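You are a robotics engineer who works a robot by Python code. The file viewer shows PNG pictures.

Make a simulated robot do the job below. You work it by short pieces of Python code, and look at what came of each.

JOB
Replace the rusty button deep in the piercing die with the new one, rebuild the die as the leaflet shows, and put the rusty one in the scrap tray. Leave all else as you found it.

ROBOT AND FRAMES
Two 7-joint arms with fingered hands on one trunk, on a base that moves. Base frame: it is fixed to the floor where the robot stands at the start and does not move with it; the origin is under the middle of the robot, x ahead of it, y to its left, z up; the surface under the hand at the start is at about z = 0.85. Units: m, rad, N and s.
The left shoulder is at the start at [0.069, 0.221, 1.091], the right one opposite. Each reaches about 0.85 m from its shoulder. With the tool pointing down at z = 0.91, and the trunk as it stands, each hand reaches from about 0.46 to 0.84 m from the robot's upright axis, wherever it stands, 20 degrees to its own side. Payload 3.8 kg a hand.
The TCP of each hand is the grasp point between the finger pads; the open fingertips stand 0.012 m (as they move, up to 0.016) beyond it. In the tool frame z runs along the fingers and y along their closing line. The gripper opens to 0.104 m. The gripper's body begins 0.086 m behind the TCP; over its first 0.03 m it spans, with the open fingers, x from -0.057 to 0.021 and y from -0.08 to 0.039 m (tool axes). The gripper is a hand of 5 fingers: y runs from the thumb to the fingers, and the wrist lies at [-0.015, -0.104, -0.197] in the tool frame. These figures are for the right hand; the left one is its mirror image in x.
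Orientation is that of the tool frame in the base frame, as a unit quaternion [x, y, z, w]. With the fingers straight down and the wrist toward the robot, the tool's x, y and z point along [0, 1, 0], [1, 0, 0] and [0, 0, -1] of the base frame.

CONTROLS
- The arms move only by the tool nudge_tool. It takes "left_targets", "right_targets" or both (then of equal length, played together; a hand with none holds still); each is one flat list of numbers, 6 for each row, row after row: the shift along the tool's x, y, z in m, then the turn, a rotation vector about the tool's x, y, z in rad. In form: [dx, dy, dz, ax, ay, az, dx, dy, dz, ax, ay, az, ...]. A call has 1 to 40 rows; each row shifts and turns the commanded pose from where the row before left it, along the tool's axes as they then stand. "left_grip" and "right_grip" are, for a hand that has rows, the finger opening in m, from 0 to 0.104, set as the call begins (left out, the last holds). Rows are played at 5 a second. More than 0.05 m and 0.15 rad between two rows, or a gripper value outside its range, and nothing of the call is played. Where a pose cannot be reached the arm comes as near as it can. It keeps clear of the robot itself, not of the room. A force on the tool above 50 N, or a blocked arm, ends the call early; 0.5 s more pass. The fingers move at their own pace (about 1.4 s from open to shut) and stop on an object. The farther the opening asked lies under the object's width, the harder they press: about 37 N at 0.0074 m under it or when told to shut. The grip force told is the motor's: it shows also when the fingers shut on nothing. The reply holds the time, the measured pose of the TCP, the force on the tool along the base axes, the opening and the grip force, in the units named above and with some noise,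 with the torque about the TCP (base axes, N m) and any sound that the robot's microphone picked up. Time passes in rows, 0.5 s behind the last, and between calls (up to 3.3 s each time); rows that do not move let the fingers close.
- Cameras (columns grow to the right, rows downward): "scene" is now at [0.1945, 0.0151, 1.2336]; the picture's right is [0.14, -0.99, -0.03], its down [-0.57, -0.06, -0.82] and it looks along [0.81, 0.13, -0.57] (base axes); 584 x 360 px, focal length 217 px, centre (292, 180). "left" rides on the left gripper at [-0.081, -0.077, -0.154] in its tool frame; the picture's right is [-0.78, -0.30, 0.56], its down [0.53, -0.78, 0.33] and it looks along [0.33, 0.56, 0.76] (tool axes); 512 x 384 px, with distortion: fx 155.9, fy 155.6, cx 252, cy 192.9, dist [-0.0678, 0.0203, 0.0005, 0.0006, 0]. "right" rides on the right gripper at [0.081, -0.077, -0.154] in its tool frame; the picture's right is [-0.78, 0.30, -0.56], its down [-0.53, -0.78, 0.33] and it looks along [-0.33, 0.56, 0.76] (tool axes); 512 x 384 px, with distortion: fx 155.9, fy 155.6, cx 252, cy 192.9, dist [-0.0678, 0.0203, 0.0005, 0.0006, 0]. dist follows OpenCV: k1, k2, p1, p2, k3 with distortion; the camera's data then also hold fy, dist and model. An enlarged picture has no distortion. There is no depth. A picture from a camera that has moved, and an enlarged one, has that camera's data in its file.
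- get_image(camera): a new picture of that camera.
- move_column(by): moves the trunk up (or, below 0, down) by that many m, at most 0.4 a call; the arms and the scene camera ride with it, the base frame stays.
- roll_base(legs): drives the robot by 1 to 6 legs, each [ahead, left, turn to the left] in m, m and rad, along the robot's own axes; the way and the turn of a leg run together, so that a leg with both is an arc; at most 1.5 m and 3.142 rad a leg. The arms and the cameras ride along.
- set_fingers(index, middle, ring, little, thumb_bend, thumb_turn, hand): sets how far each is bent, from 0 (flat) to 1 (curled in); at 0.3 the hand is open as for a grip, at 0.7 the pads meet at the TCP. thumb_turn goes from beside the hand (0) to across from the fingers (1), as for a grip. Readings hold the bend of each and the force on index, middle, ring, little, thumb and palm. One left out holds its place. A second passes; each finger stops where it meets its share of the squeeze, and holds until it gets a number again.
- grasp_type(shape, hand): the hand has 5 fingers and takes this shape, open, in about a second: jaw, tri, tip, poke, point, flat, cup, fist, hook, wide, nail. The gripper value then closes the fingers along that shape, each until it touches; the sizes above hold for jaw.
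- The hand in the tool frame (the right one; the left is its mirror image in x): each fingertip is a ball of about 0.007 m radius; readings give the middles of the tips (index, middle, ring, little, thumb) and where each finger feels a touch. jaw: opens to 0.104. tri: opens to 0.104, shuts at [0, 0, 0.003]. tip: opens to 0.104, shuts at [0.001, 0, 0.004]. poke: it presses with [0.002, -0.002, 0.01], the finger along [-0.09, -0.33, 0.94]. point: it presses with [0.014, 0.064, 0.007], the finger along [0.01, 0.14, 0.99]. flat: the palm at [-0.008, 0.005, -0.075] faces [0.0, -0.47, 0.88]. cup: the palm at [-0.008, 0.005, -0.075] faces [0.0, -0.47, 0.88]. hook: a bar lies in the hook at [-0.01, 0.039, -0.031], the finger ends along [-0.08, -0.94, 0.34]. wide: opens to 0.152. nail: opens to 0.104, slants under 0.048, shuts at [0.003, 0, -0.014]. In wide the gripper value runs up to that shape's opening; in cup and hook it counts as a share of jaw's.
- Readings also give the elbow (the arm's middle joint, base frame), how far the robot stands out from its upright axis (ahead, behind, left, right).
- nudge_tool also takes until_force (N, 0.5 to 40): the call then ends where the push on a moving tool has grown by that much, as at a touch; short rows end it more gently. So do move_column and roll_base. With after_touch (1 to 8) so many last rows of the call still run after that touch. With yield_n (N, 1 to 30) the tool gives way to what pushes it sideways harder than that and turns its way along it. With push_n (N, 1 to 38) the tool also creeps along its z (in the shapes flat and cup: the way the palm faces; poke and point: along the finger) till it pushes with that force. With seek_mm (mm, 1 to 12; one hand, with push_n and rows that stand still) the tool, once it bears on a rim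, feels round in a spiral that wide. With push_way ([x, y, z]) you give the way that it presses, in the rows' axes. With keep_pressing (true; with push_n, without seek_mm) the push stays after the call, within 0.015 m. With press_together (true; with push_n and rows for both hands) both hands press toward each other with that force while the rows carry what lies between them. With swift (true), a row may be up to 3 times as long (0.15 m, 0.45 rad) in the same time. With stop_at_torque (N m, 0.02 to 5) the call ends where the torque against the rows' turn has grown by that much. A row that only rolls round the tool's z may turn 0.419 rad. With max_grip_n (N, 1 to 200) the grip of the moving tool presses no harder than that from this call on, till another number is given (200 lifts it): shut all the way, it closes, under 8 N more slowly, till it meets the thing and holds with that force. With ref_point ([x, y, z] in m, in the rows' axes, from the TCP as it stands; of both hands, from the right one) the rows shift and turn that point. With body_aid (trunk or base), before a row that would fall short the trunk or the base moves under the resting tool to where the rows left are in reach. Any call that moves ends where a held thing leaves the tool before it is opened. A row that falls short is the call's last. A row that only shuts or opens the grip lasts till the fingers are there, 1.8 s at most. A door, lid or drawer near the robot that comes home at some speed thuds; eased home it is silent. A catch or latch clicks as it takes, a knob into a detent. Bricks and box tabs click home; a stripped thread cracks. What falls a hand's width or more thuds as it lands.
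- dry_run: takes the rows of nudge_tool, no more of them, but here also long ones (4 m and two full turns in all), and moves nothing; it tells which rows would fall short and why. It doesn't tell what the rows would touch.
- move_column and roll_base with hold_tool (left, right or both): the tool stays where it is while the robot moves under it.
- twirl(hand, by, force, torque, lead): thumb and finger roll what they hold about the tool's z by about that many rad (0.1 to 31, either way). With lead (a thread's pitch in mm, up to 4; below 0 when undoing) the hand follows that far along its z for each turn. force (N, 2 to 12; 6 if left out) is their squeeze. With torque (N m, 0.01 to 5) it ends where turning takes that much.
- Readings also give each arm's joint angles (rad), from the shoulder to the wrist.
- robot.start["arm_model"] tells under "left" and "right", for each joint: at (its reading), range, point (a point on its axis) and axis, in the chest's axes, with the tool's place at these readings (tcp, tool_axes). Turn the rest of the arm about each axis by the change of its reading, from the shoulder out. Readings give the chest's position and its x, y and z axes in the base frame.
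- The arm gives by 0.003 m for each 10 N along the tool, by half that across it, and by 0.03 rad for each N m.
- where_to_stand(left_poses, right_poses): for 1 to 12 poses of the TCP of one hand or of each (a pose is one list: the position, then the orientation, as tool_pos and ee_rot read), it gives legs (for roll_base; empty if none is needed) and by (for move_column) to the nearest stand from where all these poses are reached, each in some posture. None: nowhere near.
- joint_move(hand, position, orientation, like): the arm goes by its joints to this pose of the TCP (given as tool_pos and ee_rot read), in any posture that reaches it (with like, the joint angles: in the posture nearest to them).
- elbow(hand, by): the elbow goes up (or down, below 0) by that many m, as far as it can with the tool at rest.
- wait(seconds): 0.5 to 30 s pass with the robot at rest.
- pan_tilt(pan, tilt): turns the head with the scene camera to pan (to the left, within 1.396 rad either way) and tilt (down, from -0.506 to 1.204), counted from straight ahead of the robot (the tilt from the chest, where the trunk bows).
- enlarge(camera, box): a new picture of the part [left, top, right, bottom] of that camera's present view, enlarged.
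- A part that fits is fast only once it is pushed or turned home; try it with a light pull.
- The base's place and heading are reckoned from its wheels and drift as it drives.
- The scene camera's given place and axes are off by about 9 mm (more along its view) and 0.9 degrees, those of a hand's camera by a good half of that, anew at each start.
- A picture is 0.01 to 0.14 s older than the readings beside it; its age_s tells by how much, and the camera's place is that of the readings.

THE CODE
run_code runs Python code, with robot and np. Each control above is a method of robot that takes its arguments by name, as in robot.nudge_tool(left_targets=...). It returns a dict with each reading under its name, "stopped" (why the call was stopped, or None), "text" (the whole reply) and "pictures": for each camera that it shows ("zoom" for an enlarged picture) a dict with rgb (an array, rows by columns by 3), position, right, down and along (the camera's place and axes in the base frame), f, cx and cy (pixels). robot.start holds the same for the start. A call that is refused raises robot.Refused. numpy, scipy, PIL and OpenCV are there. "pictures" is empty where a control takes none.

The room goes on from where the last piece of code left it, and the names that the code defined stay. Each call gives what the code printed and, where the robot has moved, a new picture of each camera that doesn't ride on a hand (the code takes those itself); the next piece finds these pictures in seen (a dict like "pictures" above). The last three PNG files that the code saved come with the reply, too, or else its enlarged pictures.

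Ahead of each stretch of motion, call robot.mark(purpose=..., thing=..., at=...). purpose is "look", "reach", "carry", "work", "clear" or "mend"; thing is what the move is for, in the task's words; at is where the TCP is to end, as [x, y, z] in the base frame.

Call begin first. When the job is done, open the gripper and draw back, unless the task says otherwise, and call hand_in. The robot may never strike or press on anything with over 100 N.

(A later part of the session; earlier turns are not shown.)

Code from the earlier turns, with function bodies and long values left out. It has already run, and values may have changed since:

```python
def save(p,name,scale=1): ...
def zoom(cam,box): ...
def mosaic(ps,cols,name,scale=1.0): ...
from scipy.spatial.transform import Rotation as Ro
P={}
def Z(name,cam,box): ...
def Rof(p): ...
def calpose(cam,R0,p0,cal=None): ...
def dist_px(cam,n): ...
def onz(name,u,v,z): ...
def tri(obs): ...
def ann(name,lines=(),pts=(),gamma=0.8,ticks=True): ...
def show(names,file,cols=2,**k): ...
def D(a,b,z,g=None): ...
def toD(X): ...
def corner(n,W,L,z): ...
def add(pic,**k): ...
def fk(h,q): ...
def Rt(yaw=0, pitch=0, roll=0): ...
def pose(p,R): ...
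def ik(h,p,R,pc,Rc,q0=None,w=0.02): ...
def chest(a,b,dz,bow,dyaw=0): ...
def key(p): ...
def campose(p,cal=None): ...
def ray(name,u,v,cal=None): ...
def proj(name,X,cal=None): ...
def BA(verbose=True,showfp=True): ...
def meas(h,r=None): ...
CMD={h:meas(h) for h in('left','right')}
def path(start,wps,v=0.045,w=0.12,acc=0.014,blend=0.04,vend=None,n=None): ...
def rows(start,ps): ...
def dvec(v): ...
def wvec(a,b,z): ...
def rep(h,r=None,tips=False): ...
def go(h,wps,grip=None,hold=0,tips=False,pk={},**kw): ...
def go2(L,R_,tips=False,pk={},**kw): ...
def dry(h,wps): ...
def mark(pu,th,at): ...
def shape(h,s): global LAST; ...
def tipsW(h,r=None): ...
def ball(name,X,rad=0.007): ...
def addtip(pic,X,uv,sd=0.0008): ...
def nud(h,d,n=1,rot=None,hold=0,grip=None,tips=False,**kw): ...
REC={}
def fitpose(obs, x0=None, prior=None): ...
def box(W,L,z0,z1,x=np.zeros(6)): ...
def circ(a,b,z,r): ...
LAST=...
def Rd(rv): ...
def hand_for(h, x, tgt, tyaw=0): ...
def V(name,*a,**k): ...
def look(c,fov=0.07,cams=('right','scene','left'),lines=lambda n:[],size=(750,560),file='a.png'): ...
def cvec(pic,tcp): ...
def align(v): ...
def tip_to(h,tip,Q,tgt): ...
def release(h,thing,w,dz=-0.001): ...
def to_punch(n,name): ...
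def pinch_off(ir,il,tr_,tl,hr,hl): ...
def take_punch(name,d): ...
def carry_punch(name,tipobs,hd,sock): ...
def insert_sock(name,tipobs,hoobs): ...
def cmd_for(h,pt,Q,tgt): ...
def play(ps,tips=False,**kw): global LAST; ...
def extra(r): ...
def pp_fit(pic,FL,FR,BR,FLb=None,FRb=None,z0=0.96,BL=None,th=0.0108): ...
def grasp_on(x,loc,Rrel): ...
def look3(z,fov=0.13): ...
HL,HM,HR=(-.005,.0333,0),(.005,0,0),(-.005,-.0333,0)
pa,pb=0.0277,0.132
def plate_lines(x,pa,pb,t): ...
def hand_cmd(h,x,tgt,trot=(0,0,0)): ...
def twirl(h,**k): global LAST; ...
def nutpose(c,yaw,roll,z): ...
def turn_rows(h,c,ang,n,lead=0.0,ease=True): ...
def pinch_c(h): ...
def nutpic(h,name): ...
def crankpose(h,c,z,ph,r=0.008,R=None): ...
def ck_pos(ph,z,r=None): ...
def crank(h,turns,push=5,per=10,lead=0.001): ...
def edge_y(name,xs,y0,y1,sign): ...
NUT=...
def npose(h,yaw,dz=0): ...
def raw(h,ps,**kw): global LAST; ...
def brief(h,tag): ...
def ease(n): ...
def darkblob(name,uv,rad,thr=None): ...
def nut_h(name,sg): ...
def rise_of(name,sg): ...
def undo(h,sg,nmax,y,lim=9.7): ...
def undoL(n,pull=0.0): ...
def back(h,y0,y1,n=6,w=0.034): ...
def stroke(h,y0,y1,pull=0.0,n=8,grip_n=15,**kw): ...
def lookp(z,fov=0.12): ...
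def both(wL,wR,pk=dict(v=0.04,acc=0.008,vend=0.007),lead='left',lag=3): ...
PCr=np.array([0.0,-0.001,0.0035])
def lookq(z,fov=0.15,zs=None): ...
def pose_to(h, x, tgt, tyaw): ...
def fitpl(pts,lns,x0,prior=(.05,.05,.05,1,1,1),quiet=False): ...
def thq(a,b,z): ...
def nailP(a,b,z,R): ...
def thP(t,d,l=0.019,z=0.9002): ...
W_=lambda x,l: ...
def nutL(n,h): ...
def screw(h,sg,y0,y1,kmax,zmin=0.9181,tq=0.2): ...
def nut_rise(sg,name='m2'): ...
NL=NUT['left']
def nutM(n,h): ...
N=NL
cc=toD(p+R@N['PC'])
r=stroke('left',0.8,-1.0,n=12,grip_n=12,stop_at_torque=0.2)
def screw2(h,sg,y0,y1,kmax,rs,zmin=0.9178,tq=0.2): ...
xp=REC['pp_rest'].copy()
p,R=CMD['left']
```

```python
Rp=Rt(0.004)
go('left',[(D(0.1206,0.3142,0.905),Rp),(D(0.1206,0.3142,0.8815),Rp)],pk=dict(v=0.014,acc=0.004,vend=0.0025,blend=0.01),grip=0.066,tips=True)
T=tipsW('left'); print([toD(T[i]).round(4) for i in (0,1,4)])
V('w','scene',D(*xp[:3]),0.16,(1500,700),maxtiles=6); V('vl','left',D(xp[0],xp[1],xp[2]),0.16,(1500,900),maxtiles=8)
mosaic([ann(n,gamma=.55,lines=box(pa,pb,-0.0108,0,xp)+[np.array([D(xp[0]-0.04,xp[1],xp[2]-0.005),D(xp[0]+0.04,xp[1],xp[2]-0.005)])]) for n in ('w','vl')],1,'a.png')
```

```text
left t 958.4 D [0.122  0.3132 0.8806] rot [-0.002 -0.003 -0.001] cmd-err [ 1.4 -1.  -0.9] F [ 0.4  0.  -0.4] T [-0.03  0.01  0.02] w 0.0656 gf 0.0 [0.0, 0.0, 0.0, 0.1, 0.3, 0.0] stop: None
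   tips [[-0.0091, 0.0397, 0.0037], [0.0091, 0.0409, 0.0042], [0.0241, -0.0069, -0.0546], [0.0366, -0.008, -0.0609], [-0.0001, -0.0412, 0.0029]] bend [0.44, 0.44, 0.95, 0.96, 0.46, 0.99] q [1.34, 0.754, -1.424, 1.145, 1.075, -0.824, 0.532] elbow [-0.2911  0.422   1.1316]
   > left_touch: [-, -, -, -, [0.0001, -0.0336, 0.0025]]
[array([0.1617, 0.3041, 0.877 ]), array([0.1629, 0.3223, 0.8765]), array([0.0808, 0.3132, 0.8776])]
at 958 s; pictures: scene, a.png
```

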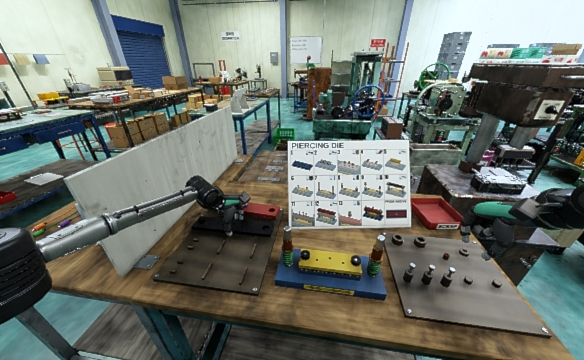

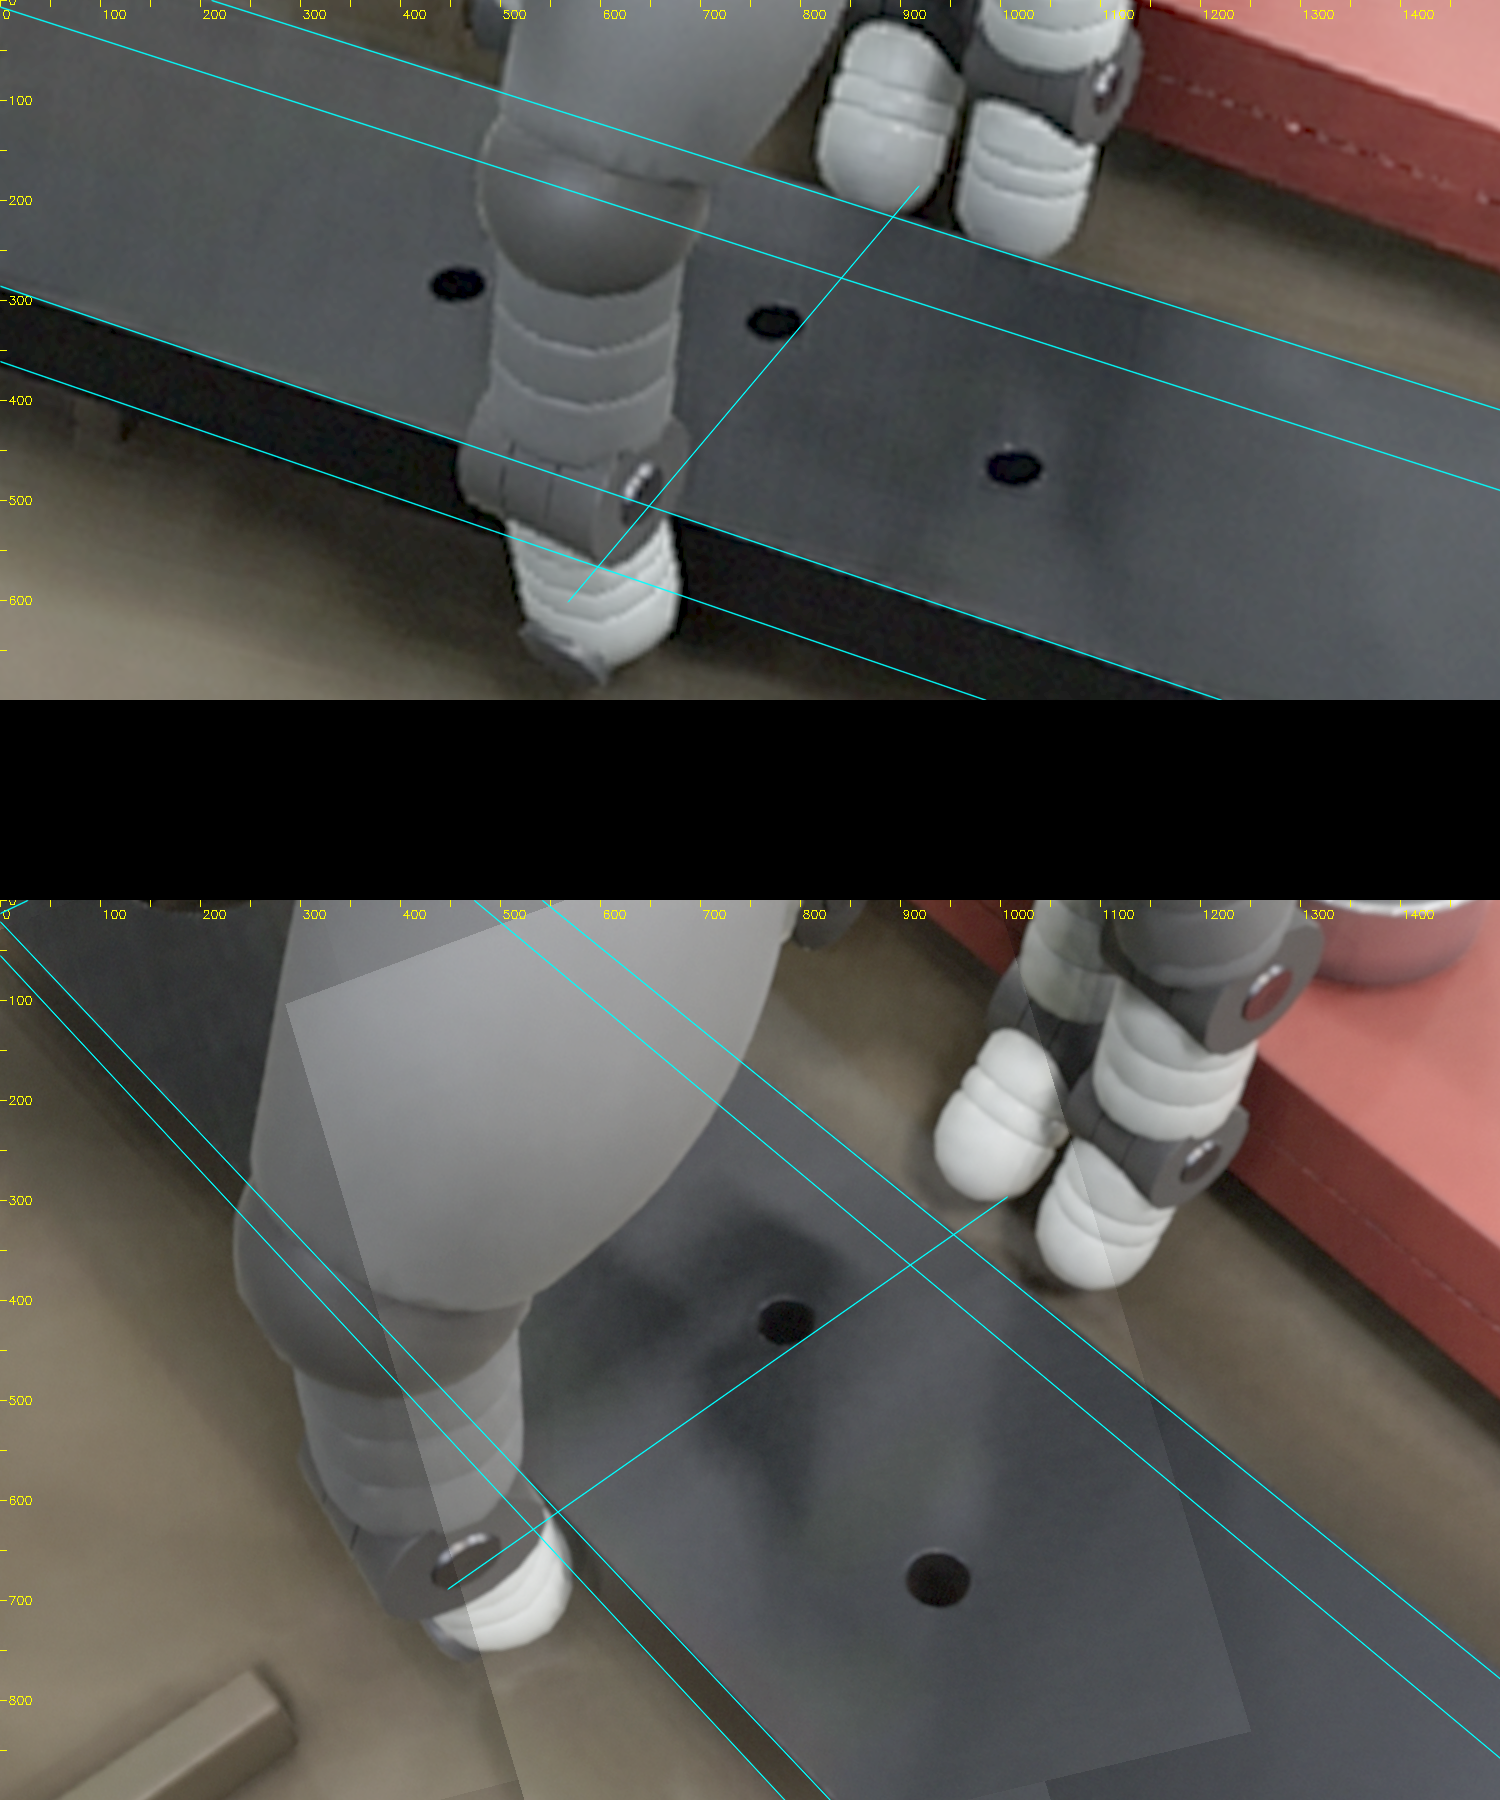

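```python
nud('left',(-0.0008,0.0016,0.0005),1)
p,R=CMD['left']
play({'left':[(p,R)]*2},left_grip=0.0,max_grip_n=25,tips=True)
T=tipsW('left'); print([toD(T[i]).round(4) for i in (0,1,4)])
ff=LAST['left_finger forces']
if ff[4]>18 and min(ff[0],ff[1])>7:
    mark('carry','punch plate onto the pillars and bushes',D(0.003,0,0.945))
    go('left',[(CMD['left'][0]+[0,0,0.022],Rp)],pk=dict(v=0.008,acc=0.003,vend=0.005),tips=True)
p,R=meas('left'); c=toD(p); xg=np.array([c[0]-0.003,c[1],c[2]+0.002,0,0,0.004])
V('w','scene',D(*xg[:3]),0.3,(1500,700),maxtiles=6); V('vl','left',D(xg[0],xg[1],xg[2]),0.16,(1500,800),maxtiles=8)
mosaic([ann(n,gamma=.55,lines=box(pa,pb,-0.0108,0,xg)) for n in ('w','vl')],1,'a.png')
```

```text
left t 958.8 D [0.1215 0.3135 0.8814] rot [-0.002 -0.003 -0.001] cmd-err [ 1.2 -2.  -0.3] F [-0.2  0.   0.3] T [-0.01 -0.04 -0.01] w 0.0656 gf 0.0 [0.0, 0.1, 0.1, 0.1, 0.1, 0.0] stop: None
left t 961.0 D [0.1212 0.3135 0.8813] rot [-0.002 -0.003 -0.001] cmd-err [ 0.5 -1.2 -0.3] F [-0.2 -0.8 -0.4] T [ 0.02  0.05 -0.07] w 0.0432 gf 25.1 [12.2, 12.5, 0.0, 0.1, 25.3, 0.1] stop: None
   tips [[-0.0076, 0.0265, 0.0041], [0.0092, 0.0267, 0.0042], [0.0253, -0.0074, -0.0643], [0.037, -0.0073, -0.0686], [0.0002, -0.0377, 0.0031]] bend [0.54, 0.54, 1.0, 1.0, 0.55, 1.0] q [1.34, 0.761, -1.422, 1.152, 1.077, -0.824, 0.529] elbow [-0.2942  0.4231  1.136 ]
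   > left_mean force: [-0.13, 0.13, 0.0]
   > left_touch: [[-0.008, 0.0236, 0.0038], [0.009, 0.0233, 0.0034], -, -, [-0.0001, -0.034, 0.0034]]
   > right_mean force: [-0.1, 0.12, -0.17]
[array([0.1477, 0.3059, 0.8773]), array([0.148 , 0.3227, 0.8772]), array([0.0836, 0.3138, 0.8781])]
left t 963.3 D [0.1201 0.3139 0.9025] rot [-0.     0.003  0.006] cmd-err [-0.8 -0.4 -1. ] F [ -1.1  -0.1 -12.4] T [ 0.03 -0.06 -0.03] w 0.0413 gf 24.5 [11.7, 12.5, 0.0, 0.0, 24.4, 0.0] stop: None
   tips [[-0.009, 0.0279, 0.003], [0.01, 0.0283, 0.0033], [0.0249, -0.0041, -0.0663], [0.0376, -0.0056, -0.0701], [0.0015, -0.0365, 0.0031]] bend [0.54, 0.54, 1.0, 1.0, 0.55, 1.0] q [1.379, 0.784, -1.426, 1.196, 1.084, -0.873, 0.55] elbow [-0.2955  0.4282  1.1435]
   > left_touch: [[-0.0093, 0.0224, 0.0042], [0.0088, 0.0238, 0.0043], -, -, [0.0001, -0.0326, 0.0025]]
at 963 s; pictures: scene, a.png
```

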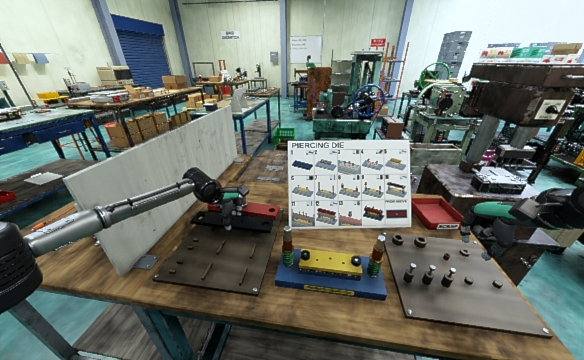

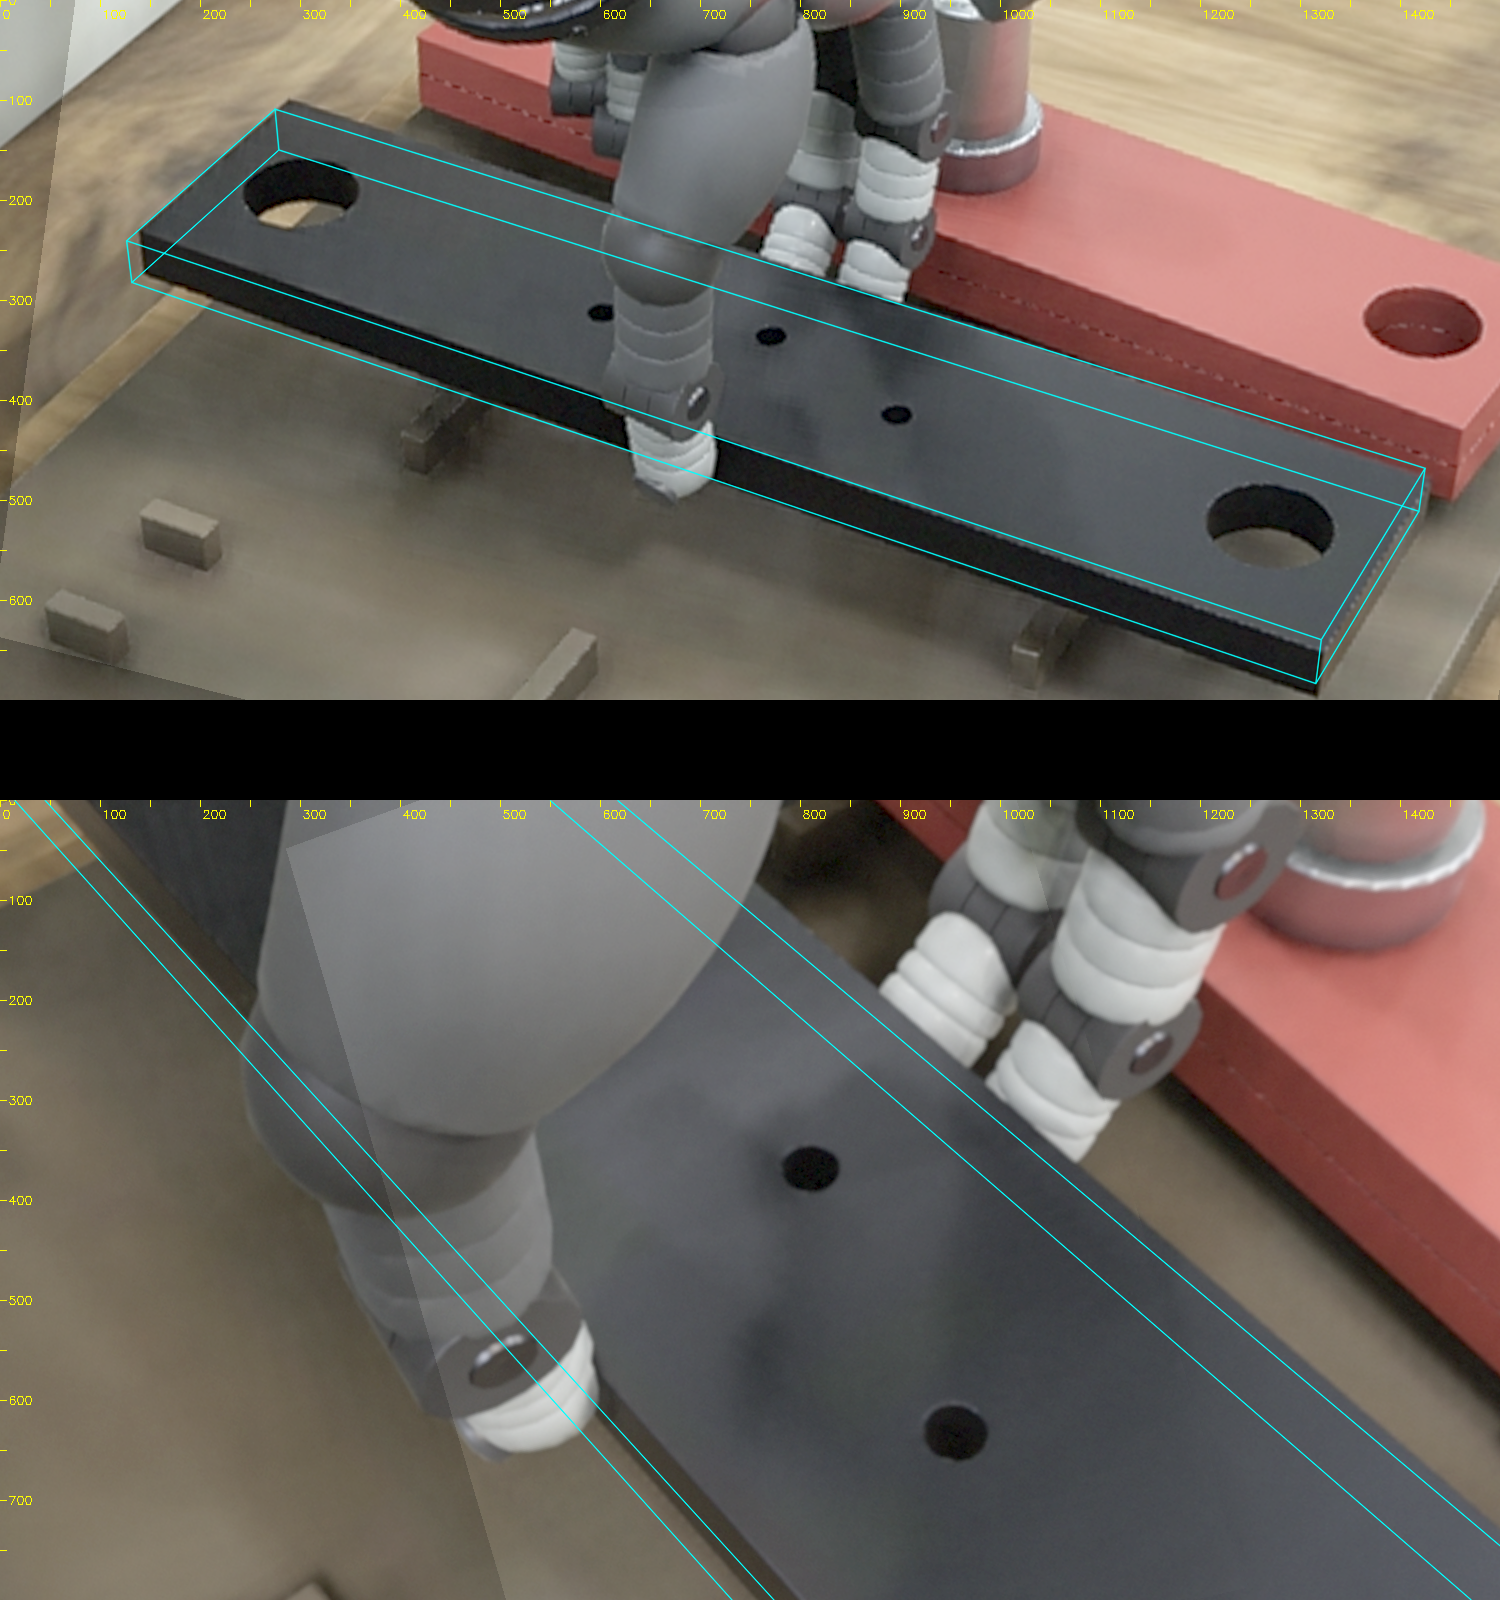

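```python
BL_,BR_=(0,0.11,0),(0,-0.11,0)
o=[('w',(pa,pb,0),290,99),('w',(-pa,pb,0),141,231),('w',(-pa,pb,-0.0108),144,273),('w',(-pa,-pb,0),1322,651),('w',(-pa,-pb,-0.0108),1316,696),('w',(pa,-pb,0),1430,478),('w',BL_,302,193),('w',BR_,1271,526)]
o+=[('w',l,*darkblob('w',uv,25)) for l,uv in ((HM,(771,336)),(HR,(896,414)))]
xh=fitpose(o,xg)
P['q1']=P['w']
V('w','scene',D(*xg[:3]),0.3,(1500,700),maxtiles=6)
print([ (darkblob('q1',uv,25).round(1),darkblob('w',uv,25).round(1)) for uv in ((771,336),(896,414))])
mosaic([ann(n,gamma=.55,lines=box(pa,pb,-0.0108,0,xh)) for n in ('w',)],1,'a.png')
```

```text
pose [ 0.1193  0.313   0.9032  0.0119 -0.0128 -0.0098] res [ 0.  -0.1 -0.9  0.4  1.1 -0.5  1.   1.   1.1 -1.1  0.5  0.8  0.5  0.  -2.  -0.5 -0.3 -0.2 -1.   0. ]
[(array([771.3, 336.7]), array([771.2, 336.8])), (array([896.9, 415.2]), array([897. , 415.3]))]
at 963 s; pictures: a.png
```

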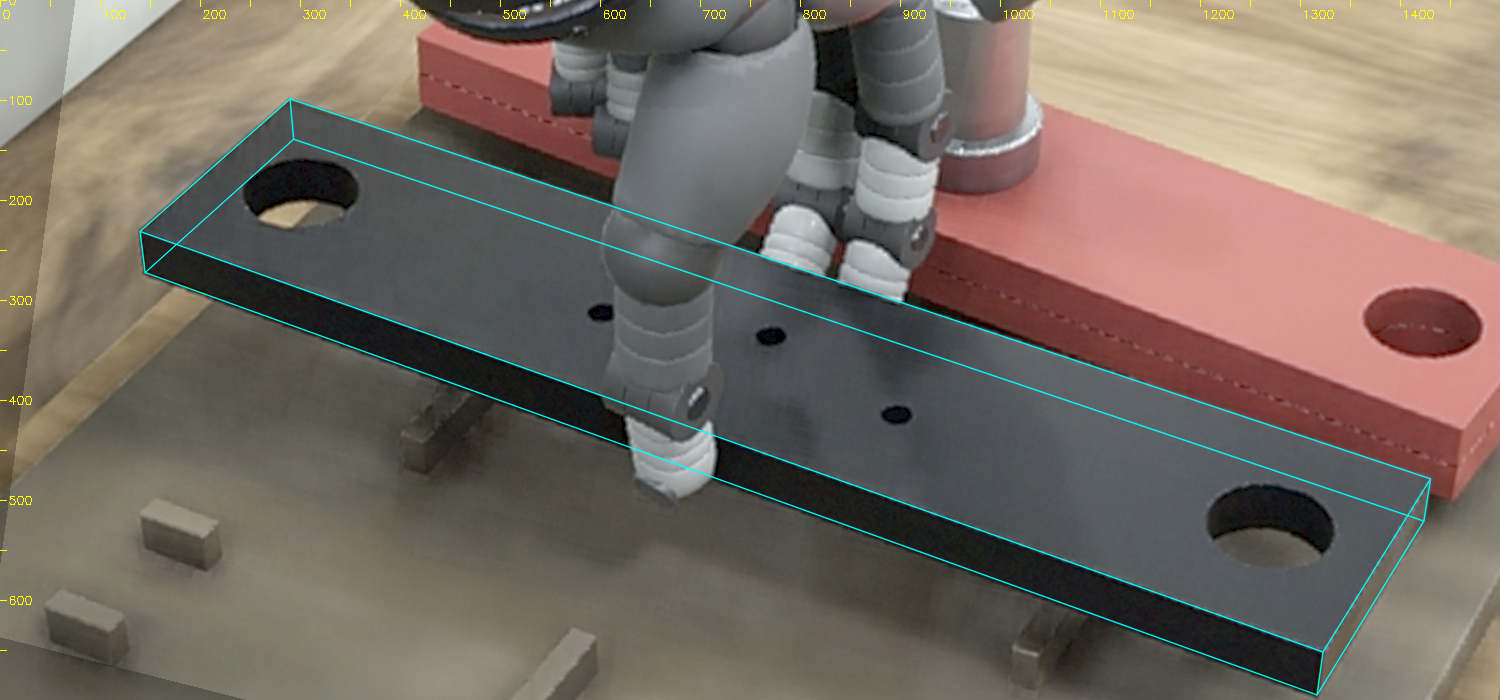

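```python
pT,RT=hand_cmd('left',xh,(0,0,1.020))
wps=[(D(0.095,0.305,0.985),RT),(D(0.045,0.25,1.04),RT),(pT+wvec(0,0.01,0.016),RT),(pT,RT)]
pk=dict(v=0.026,acc=0.004,vend=0.003,blend=0.04)
t=robot.dry_run(left_targets=rows(CMD['left'],path(CMD['left'],wps,**pk)))['text']; print(t.split('\n')[0],toD(pT))
if 'every row is in reach' in t:
    go('left',wps,pk=pk,tips=True)
    xg=np.array([0,0,1.02,0,0,0])
    V('w','scene',D(0,0,1.005),0.32,(1600,650),maxtiles=7); V('vr','right',D(0,-0.11,1.005),0.10,(800,700),maxtiles=4); V('vl','left',D(0,-0.11,1.005),0.10,(800,700),maxtiles=4)
    Ls=box(pa,pb,-0.0108,0,xg)+[circ(0,s*0.11,1.02,0.0125) for s in (1,-1)]
    mosaic([ann('w',gamma=.55,lines=Ls),np.hstack([ann(n,gamma=.55,lines=Ls) for n in ('vr','vl')])],1,'a.png')
```

```text
every row is in reach [0.0015 0.0013 1.0202]
left t 969.1 D [0.0029 0.0012 1.0187] rot [-0.015  0.013  0.017] cmd-err [ 1.3 -0.1 -1.5] F [  0.6   0.1 -13. ] T [ 0.01 -0.05 -0.01] w 0.0416 gf 25.3 [12.0, 11.5, 0.0, 0.0, 23.4, 0.1] stop: None
   tips [[-0.0071, 0.0273, 0.004], [0.01, 0.0273, 0.004], [0.0249, -0.0041, -0.0663], [0.0376, -0.0056, -0.0701], [-0.0027, -0.0364, 0.0027]] bend [0.54, 0.54, 1.0, 1.0, 0.55, 0.99] q [1.606, 0.356, -1.461, 1.614, 0.925, -1.457, 1.281] elbow [-0.2339  0.3162  1.187 ]
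   > left_touch: [[-0.0085, 0.0245, 0.0041], [0.0098, 0.0229, 0.0048], -, -, [-0.0009, -0.0332, 0.0024]]
at 969 s; pictures: scene, a.png
```

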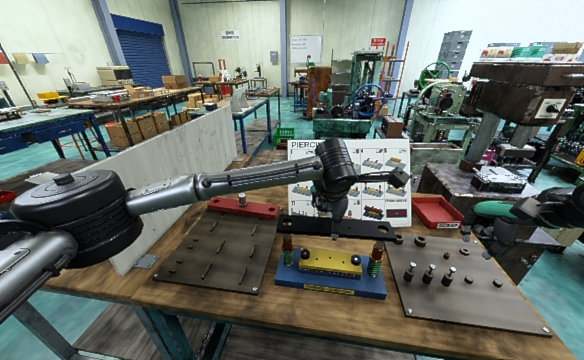

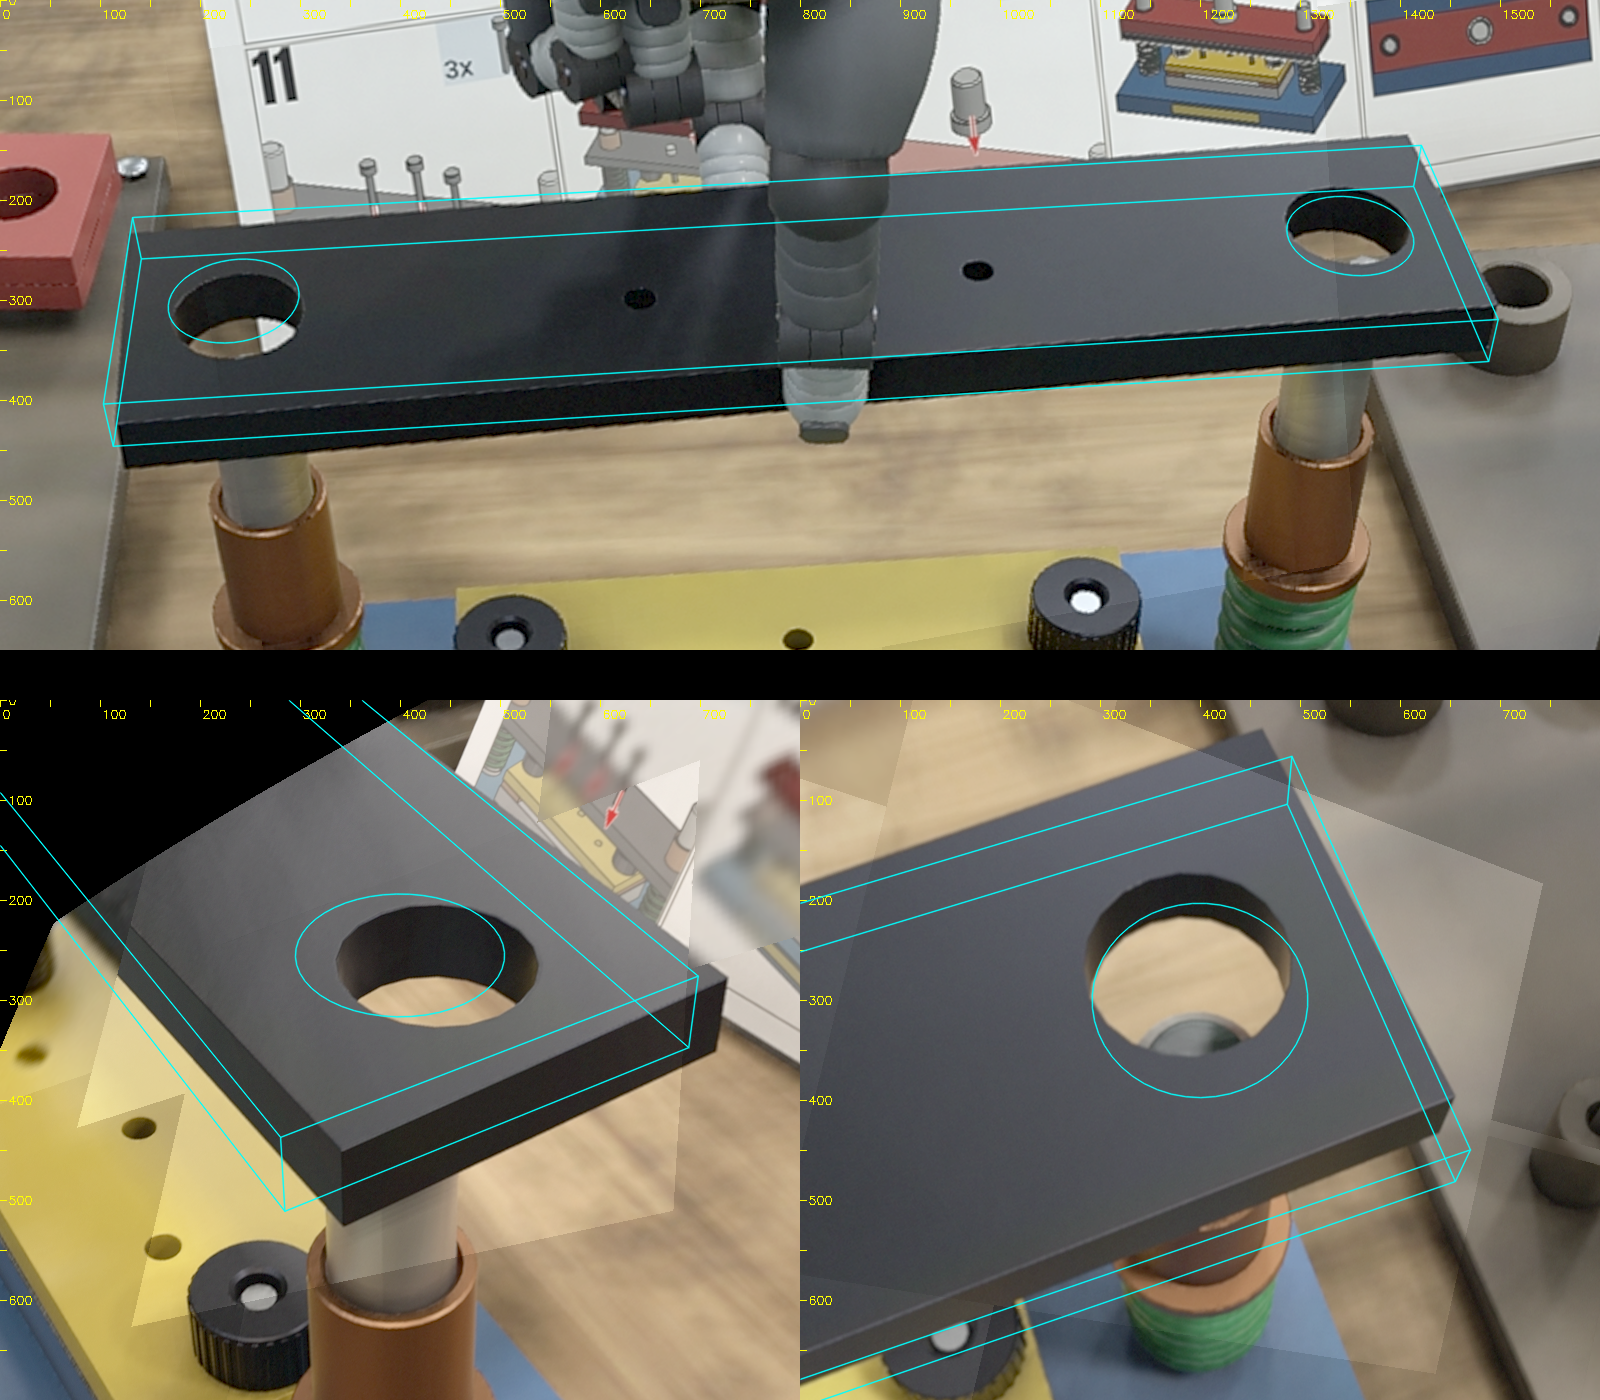

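```python
o=[('w',(pa,pb,0),135,234),('w',(-pa,pb,0),117,424),('w',(-pa,pb,-0.0108),124,468),('w',(-pa,-pb,0),1497,303),('w',(-pa,-pb,-0.0108),1488,347),('w',(pa,-pb,0),1408,134),('w',BL_,239,315),('w',BR_,1348,226)]
o+=[('w',l,*darkblob('w',uv,25)) for l,uv in ((HL,(640,298)),(HR,(978,271)))]
xh=fitpose(o,xg)
oR=[('vr',(-pa,-pb,0),342,452),('vr',(-pa,-pb,-0.0108),344,526),('vr',(pa,-pb,0),726,280),('vr',BR_,438,266)]
xh2=fitpose(o+oR,xg)
print('pillar in vr',proj('vr',D(0,-0.11,0.99)),proj('vr',D(0,-0.11,0.9665)),'nut',proj('vr',D(0,-0.064,0.92)))
```

```text
pose [ 0.0012 -0.0014  1.0184  0.0076 -0.0024  0.0462] res [-3.2  0.9 -0.4 -0.3  1.9 -2.1  0.4  1.6 -0.4 -0.9  2.   0.1  1.7  0.9 -1.2 -1.2  0.2  0.6 -1.1  0.5]
pose [-0.0002 -0.0014  1.019   0.0125 -0.0004  0.0459] res [-4.7  0.6 -2.3 -0.4 -0.3 -1.9  2.6  6.4  1.5  4.   3.9  4.7  0.5  1.1  0.6  3.1  0.4  2.2  0.1  3.4 -0.2 -1.3 -0.7 -3.5  8.2 -1.2  1.8 -4.2]
pillar in vr [400.     439.3868] [400.     565.5155] nut [263.8108 588.0361]
at 969 s; pictures: none, as the robot has not moved
```

```python
xa=(xh+xh2)/2
pT,RT=hand_cmd('left',xa,(0,0,1.0145))
go('left',[(pT,RT)],pk=dict(v=0.008,w=0.03,acc=0.004,vend=0.003),tips=True)
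def lookpp(z,zt,t=0.0108,fov=0.10):
    xg=np.array([0,0,zt,0,0,0])
    V('w','scene',D(0,0,z),0.32,(1600,650),maxtiles=7); V('vr','right',D(0,-0.11,z),fov,(800,700),maxtiles=4); V('vl','left',D(0,-0.11,z),fov,(800,700),maxtiles=4)
    Ls=box(pa,pb,-t,0,xg)+[circ(0,s*0.11,zt,0.0122) for s in (1,-1)]
    mosaic([ann('w',gamma=.55,lines=Ls),np.hstack([ann(n,gamma=.55,lines=Ls) for n in ('vr','vl')])],1,'a.png')
lookpp(1.005,1.0145)
```

```text
left t 970.3 D [0.0034 0.0022 1.0149] rot [-0.021  0.015 -0.03 ] cmd-err [ 2.3 -0.4 -1.1] F [  0.1  -0.8 -13.2] T [-0.   -0.05 -0.03] w 0.0415 gf 24.7 [11.7, 12.9, 0.1, 0.0, 24.6, 0.0] stop: None
   tips [[-0.0071, 0.0273, 0.004], [0.01, 0.0276, 0.0039], [0.0249, -0.0041, -0.0663], [0.0376, -0.0056, -0.0701], [0.0002, -0.0378, 0.0037]] bend [0.54, 0.54, 1.0, 1.0, 0.55, 1.0] q [1.592, 0.379, -1.459, 1.63, 0.927, -1.421, 1.239] elbow [-0.232   0.3253  1.1864]
   > left_touch: [[-0.0079, 0.0234, 0.004], [0.0091, 0.0231, 0.005], -, -, [0.0009, -0.0328, 0.0032]]
at 970 s; pictures: scene, a.png
```

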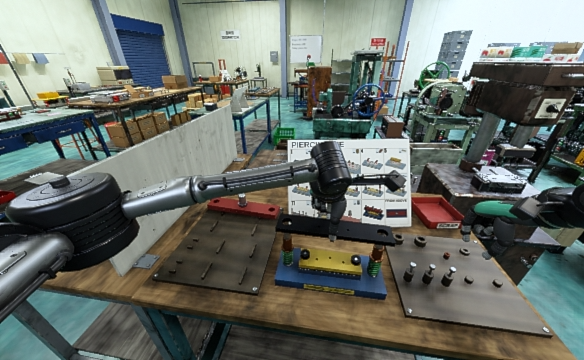

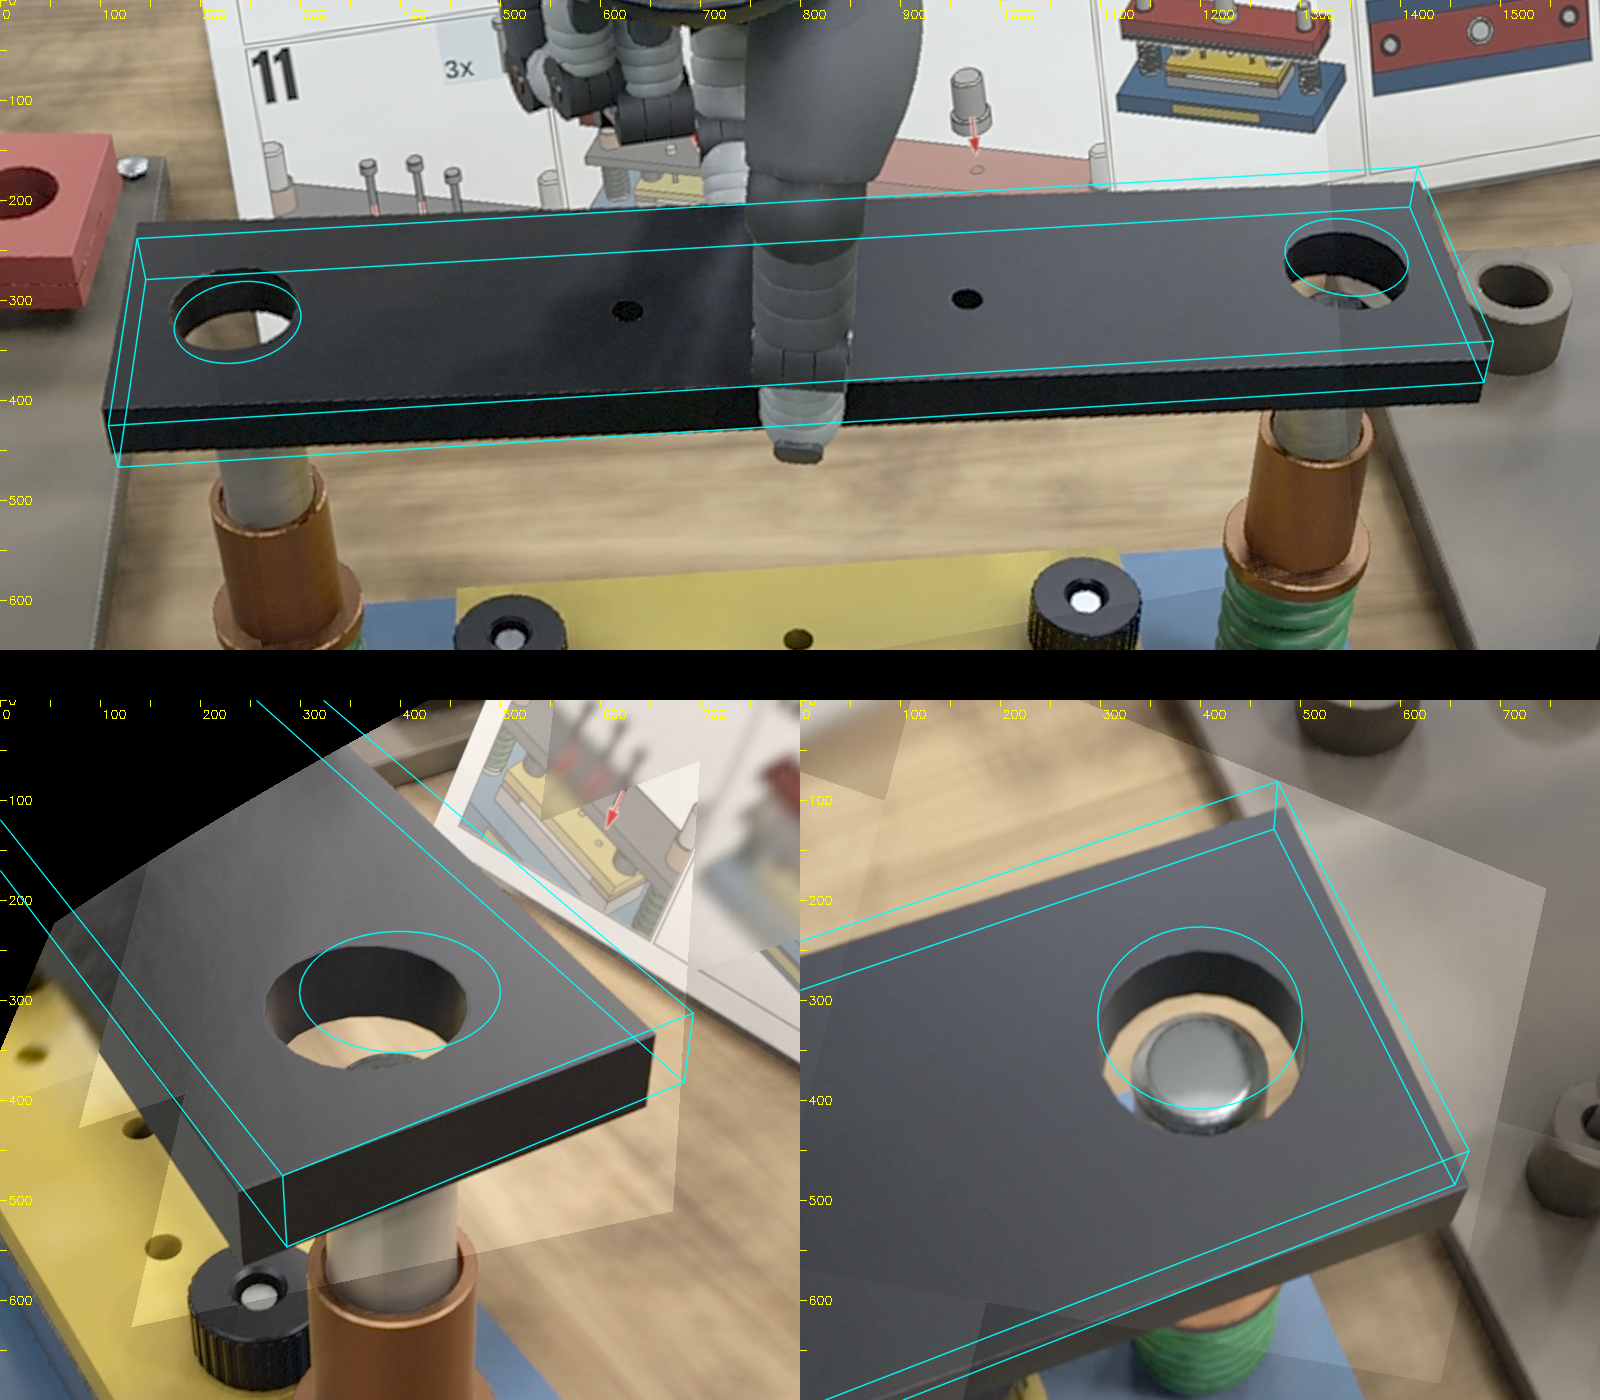

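```python
o=[('w',(pa,pb,0),137,223),('w',(-pa,pb,0),103,409),('w',(-pa,pb,-0.0108),111,453),('w',(-pa,-pb,0),1488,360),('w',(-pa,-pb,-0.0108),1478,403),('w',(pa,-pb,0),1420,181),('w',BL_,234,308),('w',BR_,1347,271)]
o+=[('w',l,*darkblob('w',uv,25)) for l,uv in ((HL,(627,311)),(HR,(967,299)))]
xh=fitpose(o,xg)
oR=[('vr',(-pa,-pb,0),241,493),('vr',(-pa,-pb,-0.0108),244,567),('vr',(pa,-pb,0),656,335),('vr',BR_,367,307)]
xh2=fitpose(o+oR,xg)
xa=(xh+xh2)/2
pT,RT=hand_cmd('left',xa,(0,0,1.0125))
p,R=CMD['left']
ps=[(p+(pT-p)*s,Ro.from_rotvec(s*Ro.from_matrix(RT@R.T).as_rotvec()).as_matrix()@R) for s in (0.1,0.3,0.55,0.8,0.95,1.0)]
play({'left':ps},tips=True)
lookpp(1.005,1.0125)
```

```text
pose [-0.      0.0007  1.0144  0.0124 -0.012  -0.0236] res [ 0.2 -1.  -0.9  1.1  0.2 -1.6  1.   0.5  0.8 -1.7  0.1  0.3  0.4  0.5 -1.9  0.1  0.5  0.8 -0.5  1.1]
pose [-0.0009  0.0007  1.0147  0.013  -0.0073 -0.0273] res [ 0.  -0.7 -2.5  0.6 -1.3 -1.8  2.6  3.8  2.3  1.8  2.1  3.9 -0.3  0.7 -0.5  3.2  0.2  2.  -0.1  3.2 -1.8  0.5  0.9 -4.   5.6 -1.3  1.8 -3. ]
left t 971.6 D [0.0025 0.0017 1.0136] rot [-0.029  0.024 -0.008] cmd-err [ 0.9 -0.3 -0.3] F [ -0.4   0.8 -13.4] T [ 0.05 -0.1   0.02] w 0.0415 gf 25.0 [11.7, 12.9, 0.0, 0.1, 24.5, 0.1] stop: None
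   tips [[-0.0071, 0.0273, 0.004], [0.01, 0.0276, 0.0039], [0.0249, -0.0041, -0.0663], [0.0376, -0.0056, -0.0701], [0.0002, -0.0378, 0.0037]] bend [0.54, 0.54, 1.0, 1.0, 0.55, 1.0] q [1.588, 0.375, -1.456, 1.625, 0.929, -1.429, 1.258] elbow [-0.2307  0.3222  1.1855]
   > left_touch: [[-0.0083, 0.0233, 0.0038], [0.0103, 0.0231, 0.0052], -, -, [-0.0007, -0.0323, 0.0031]]
at 972 s; pictures: scene, a.png
```

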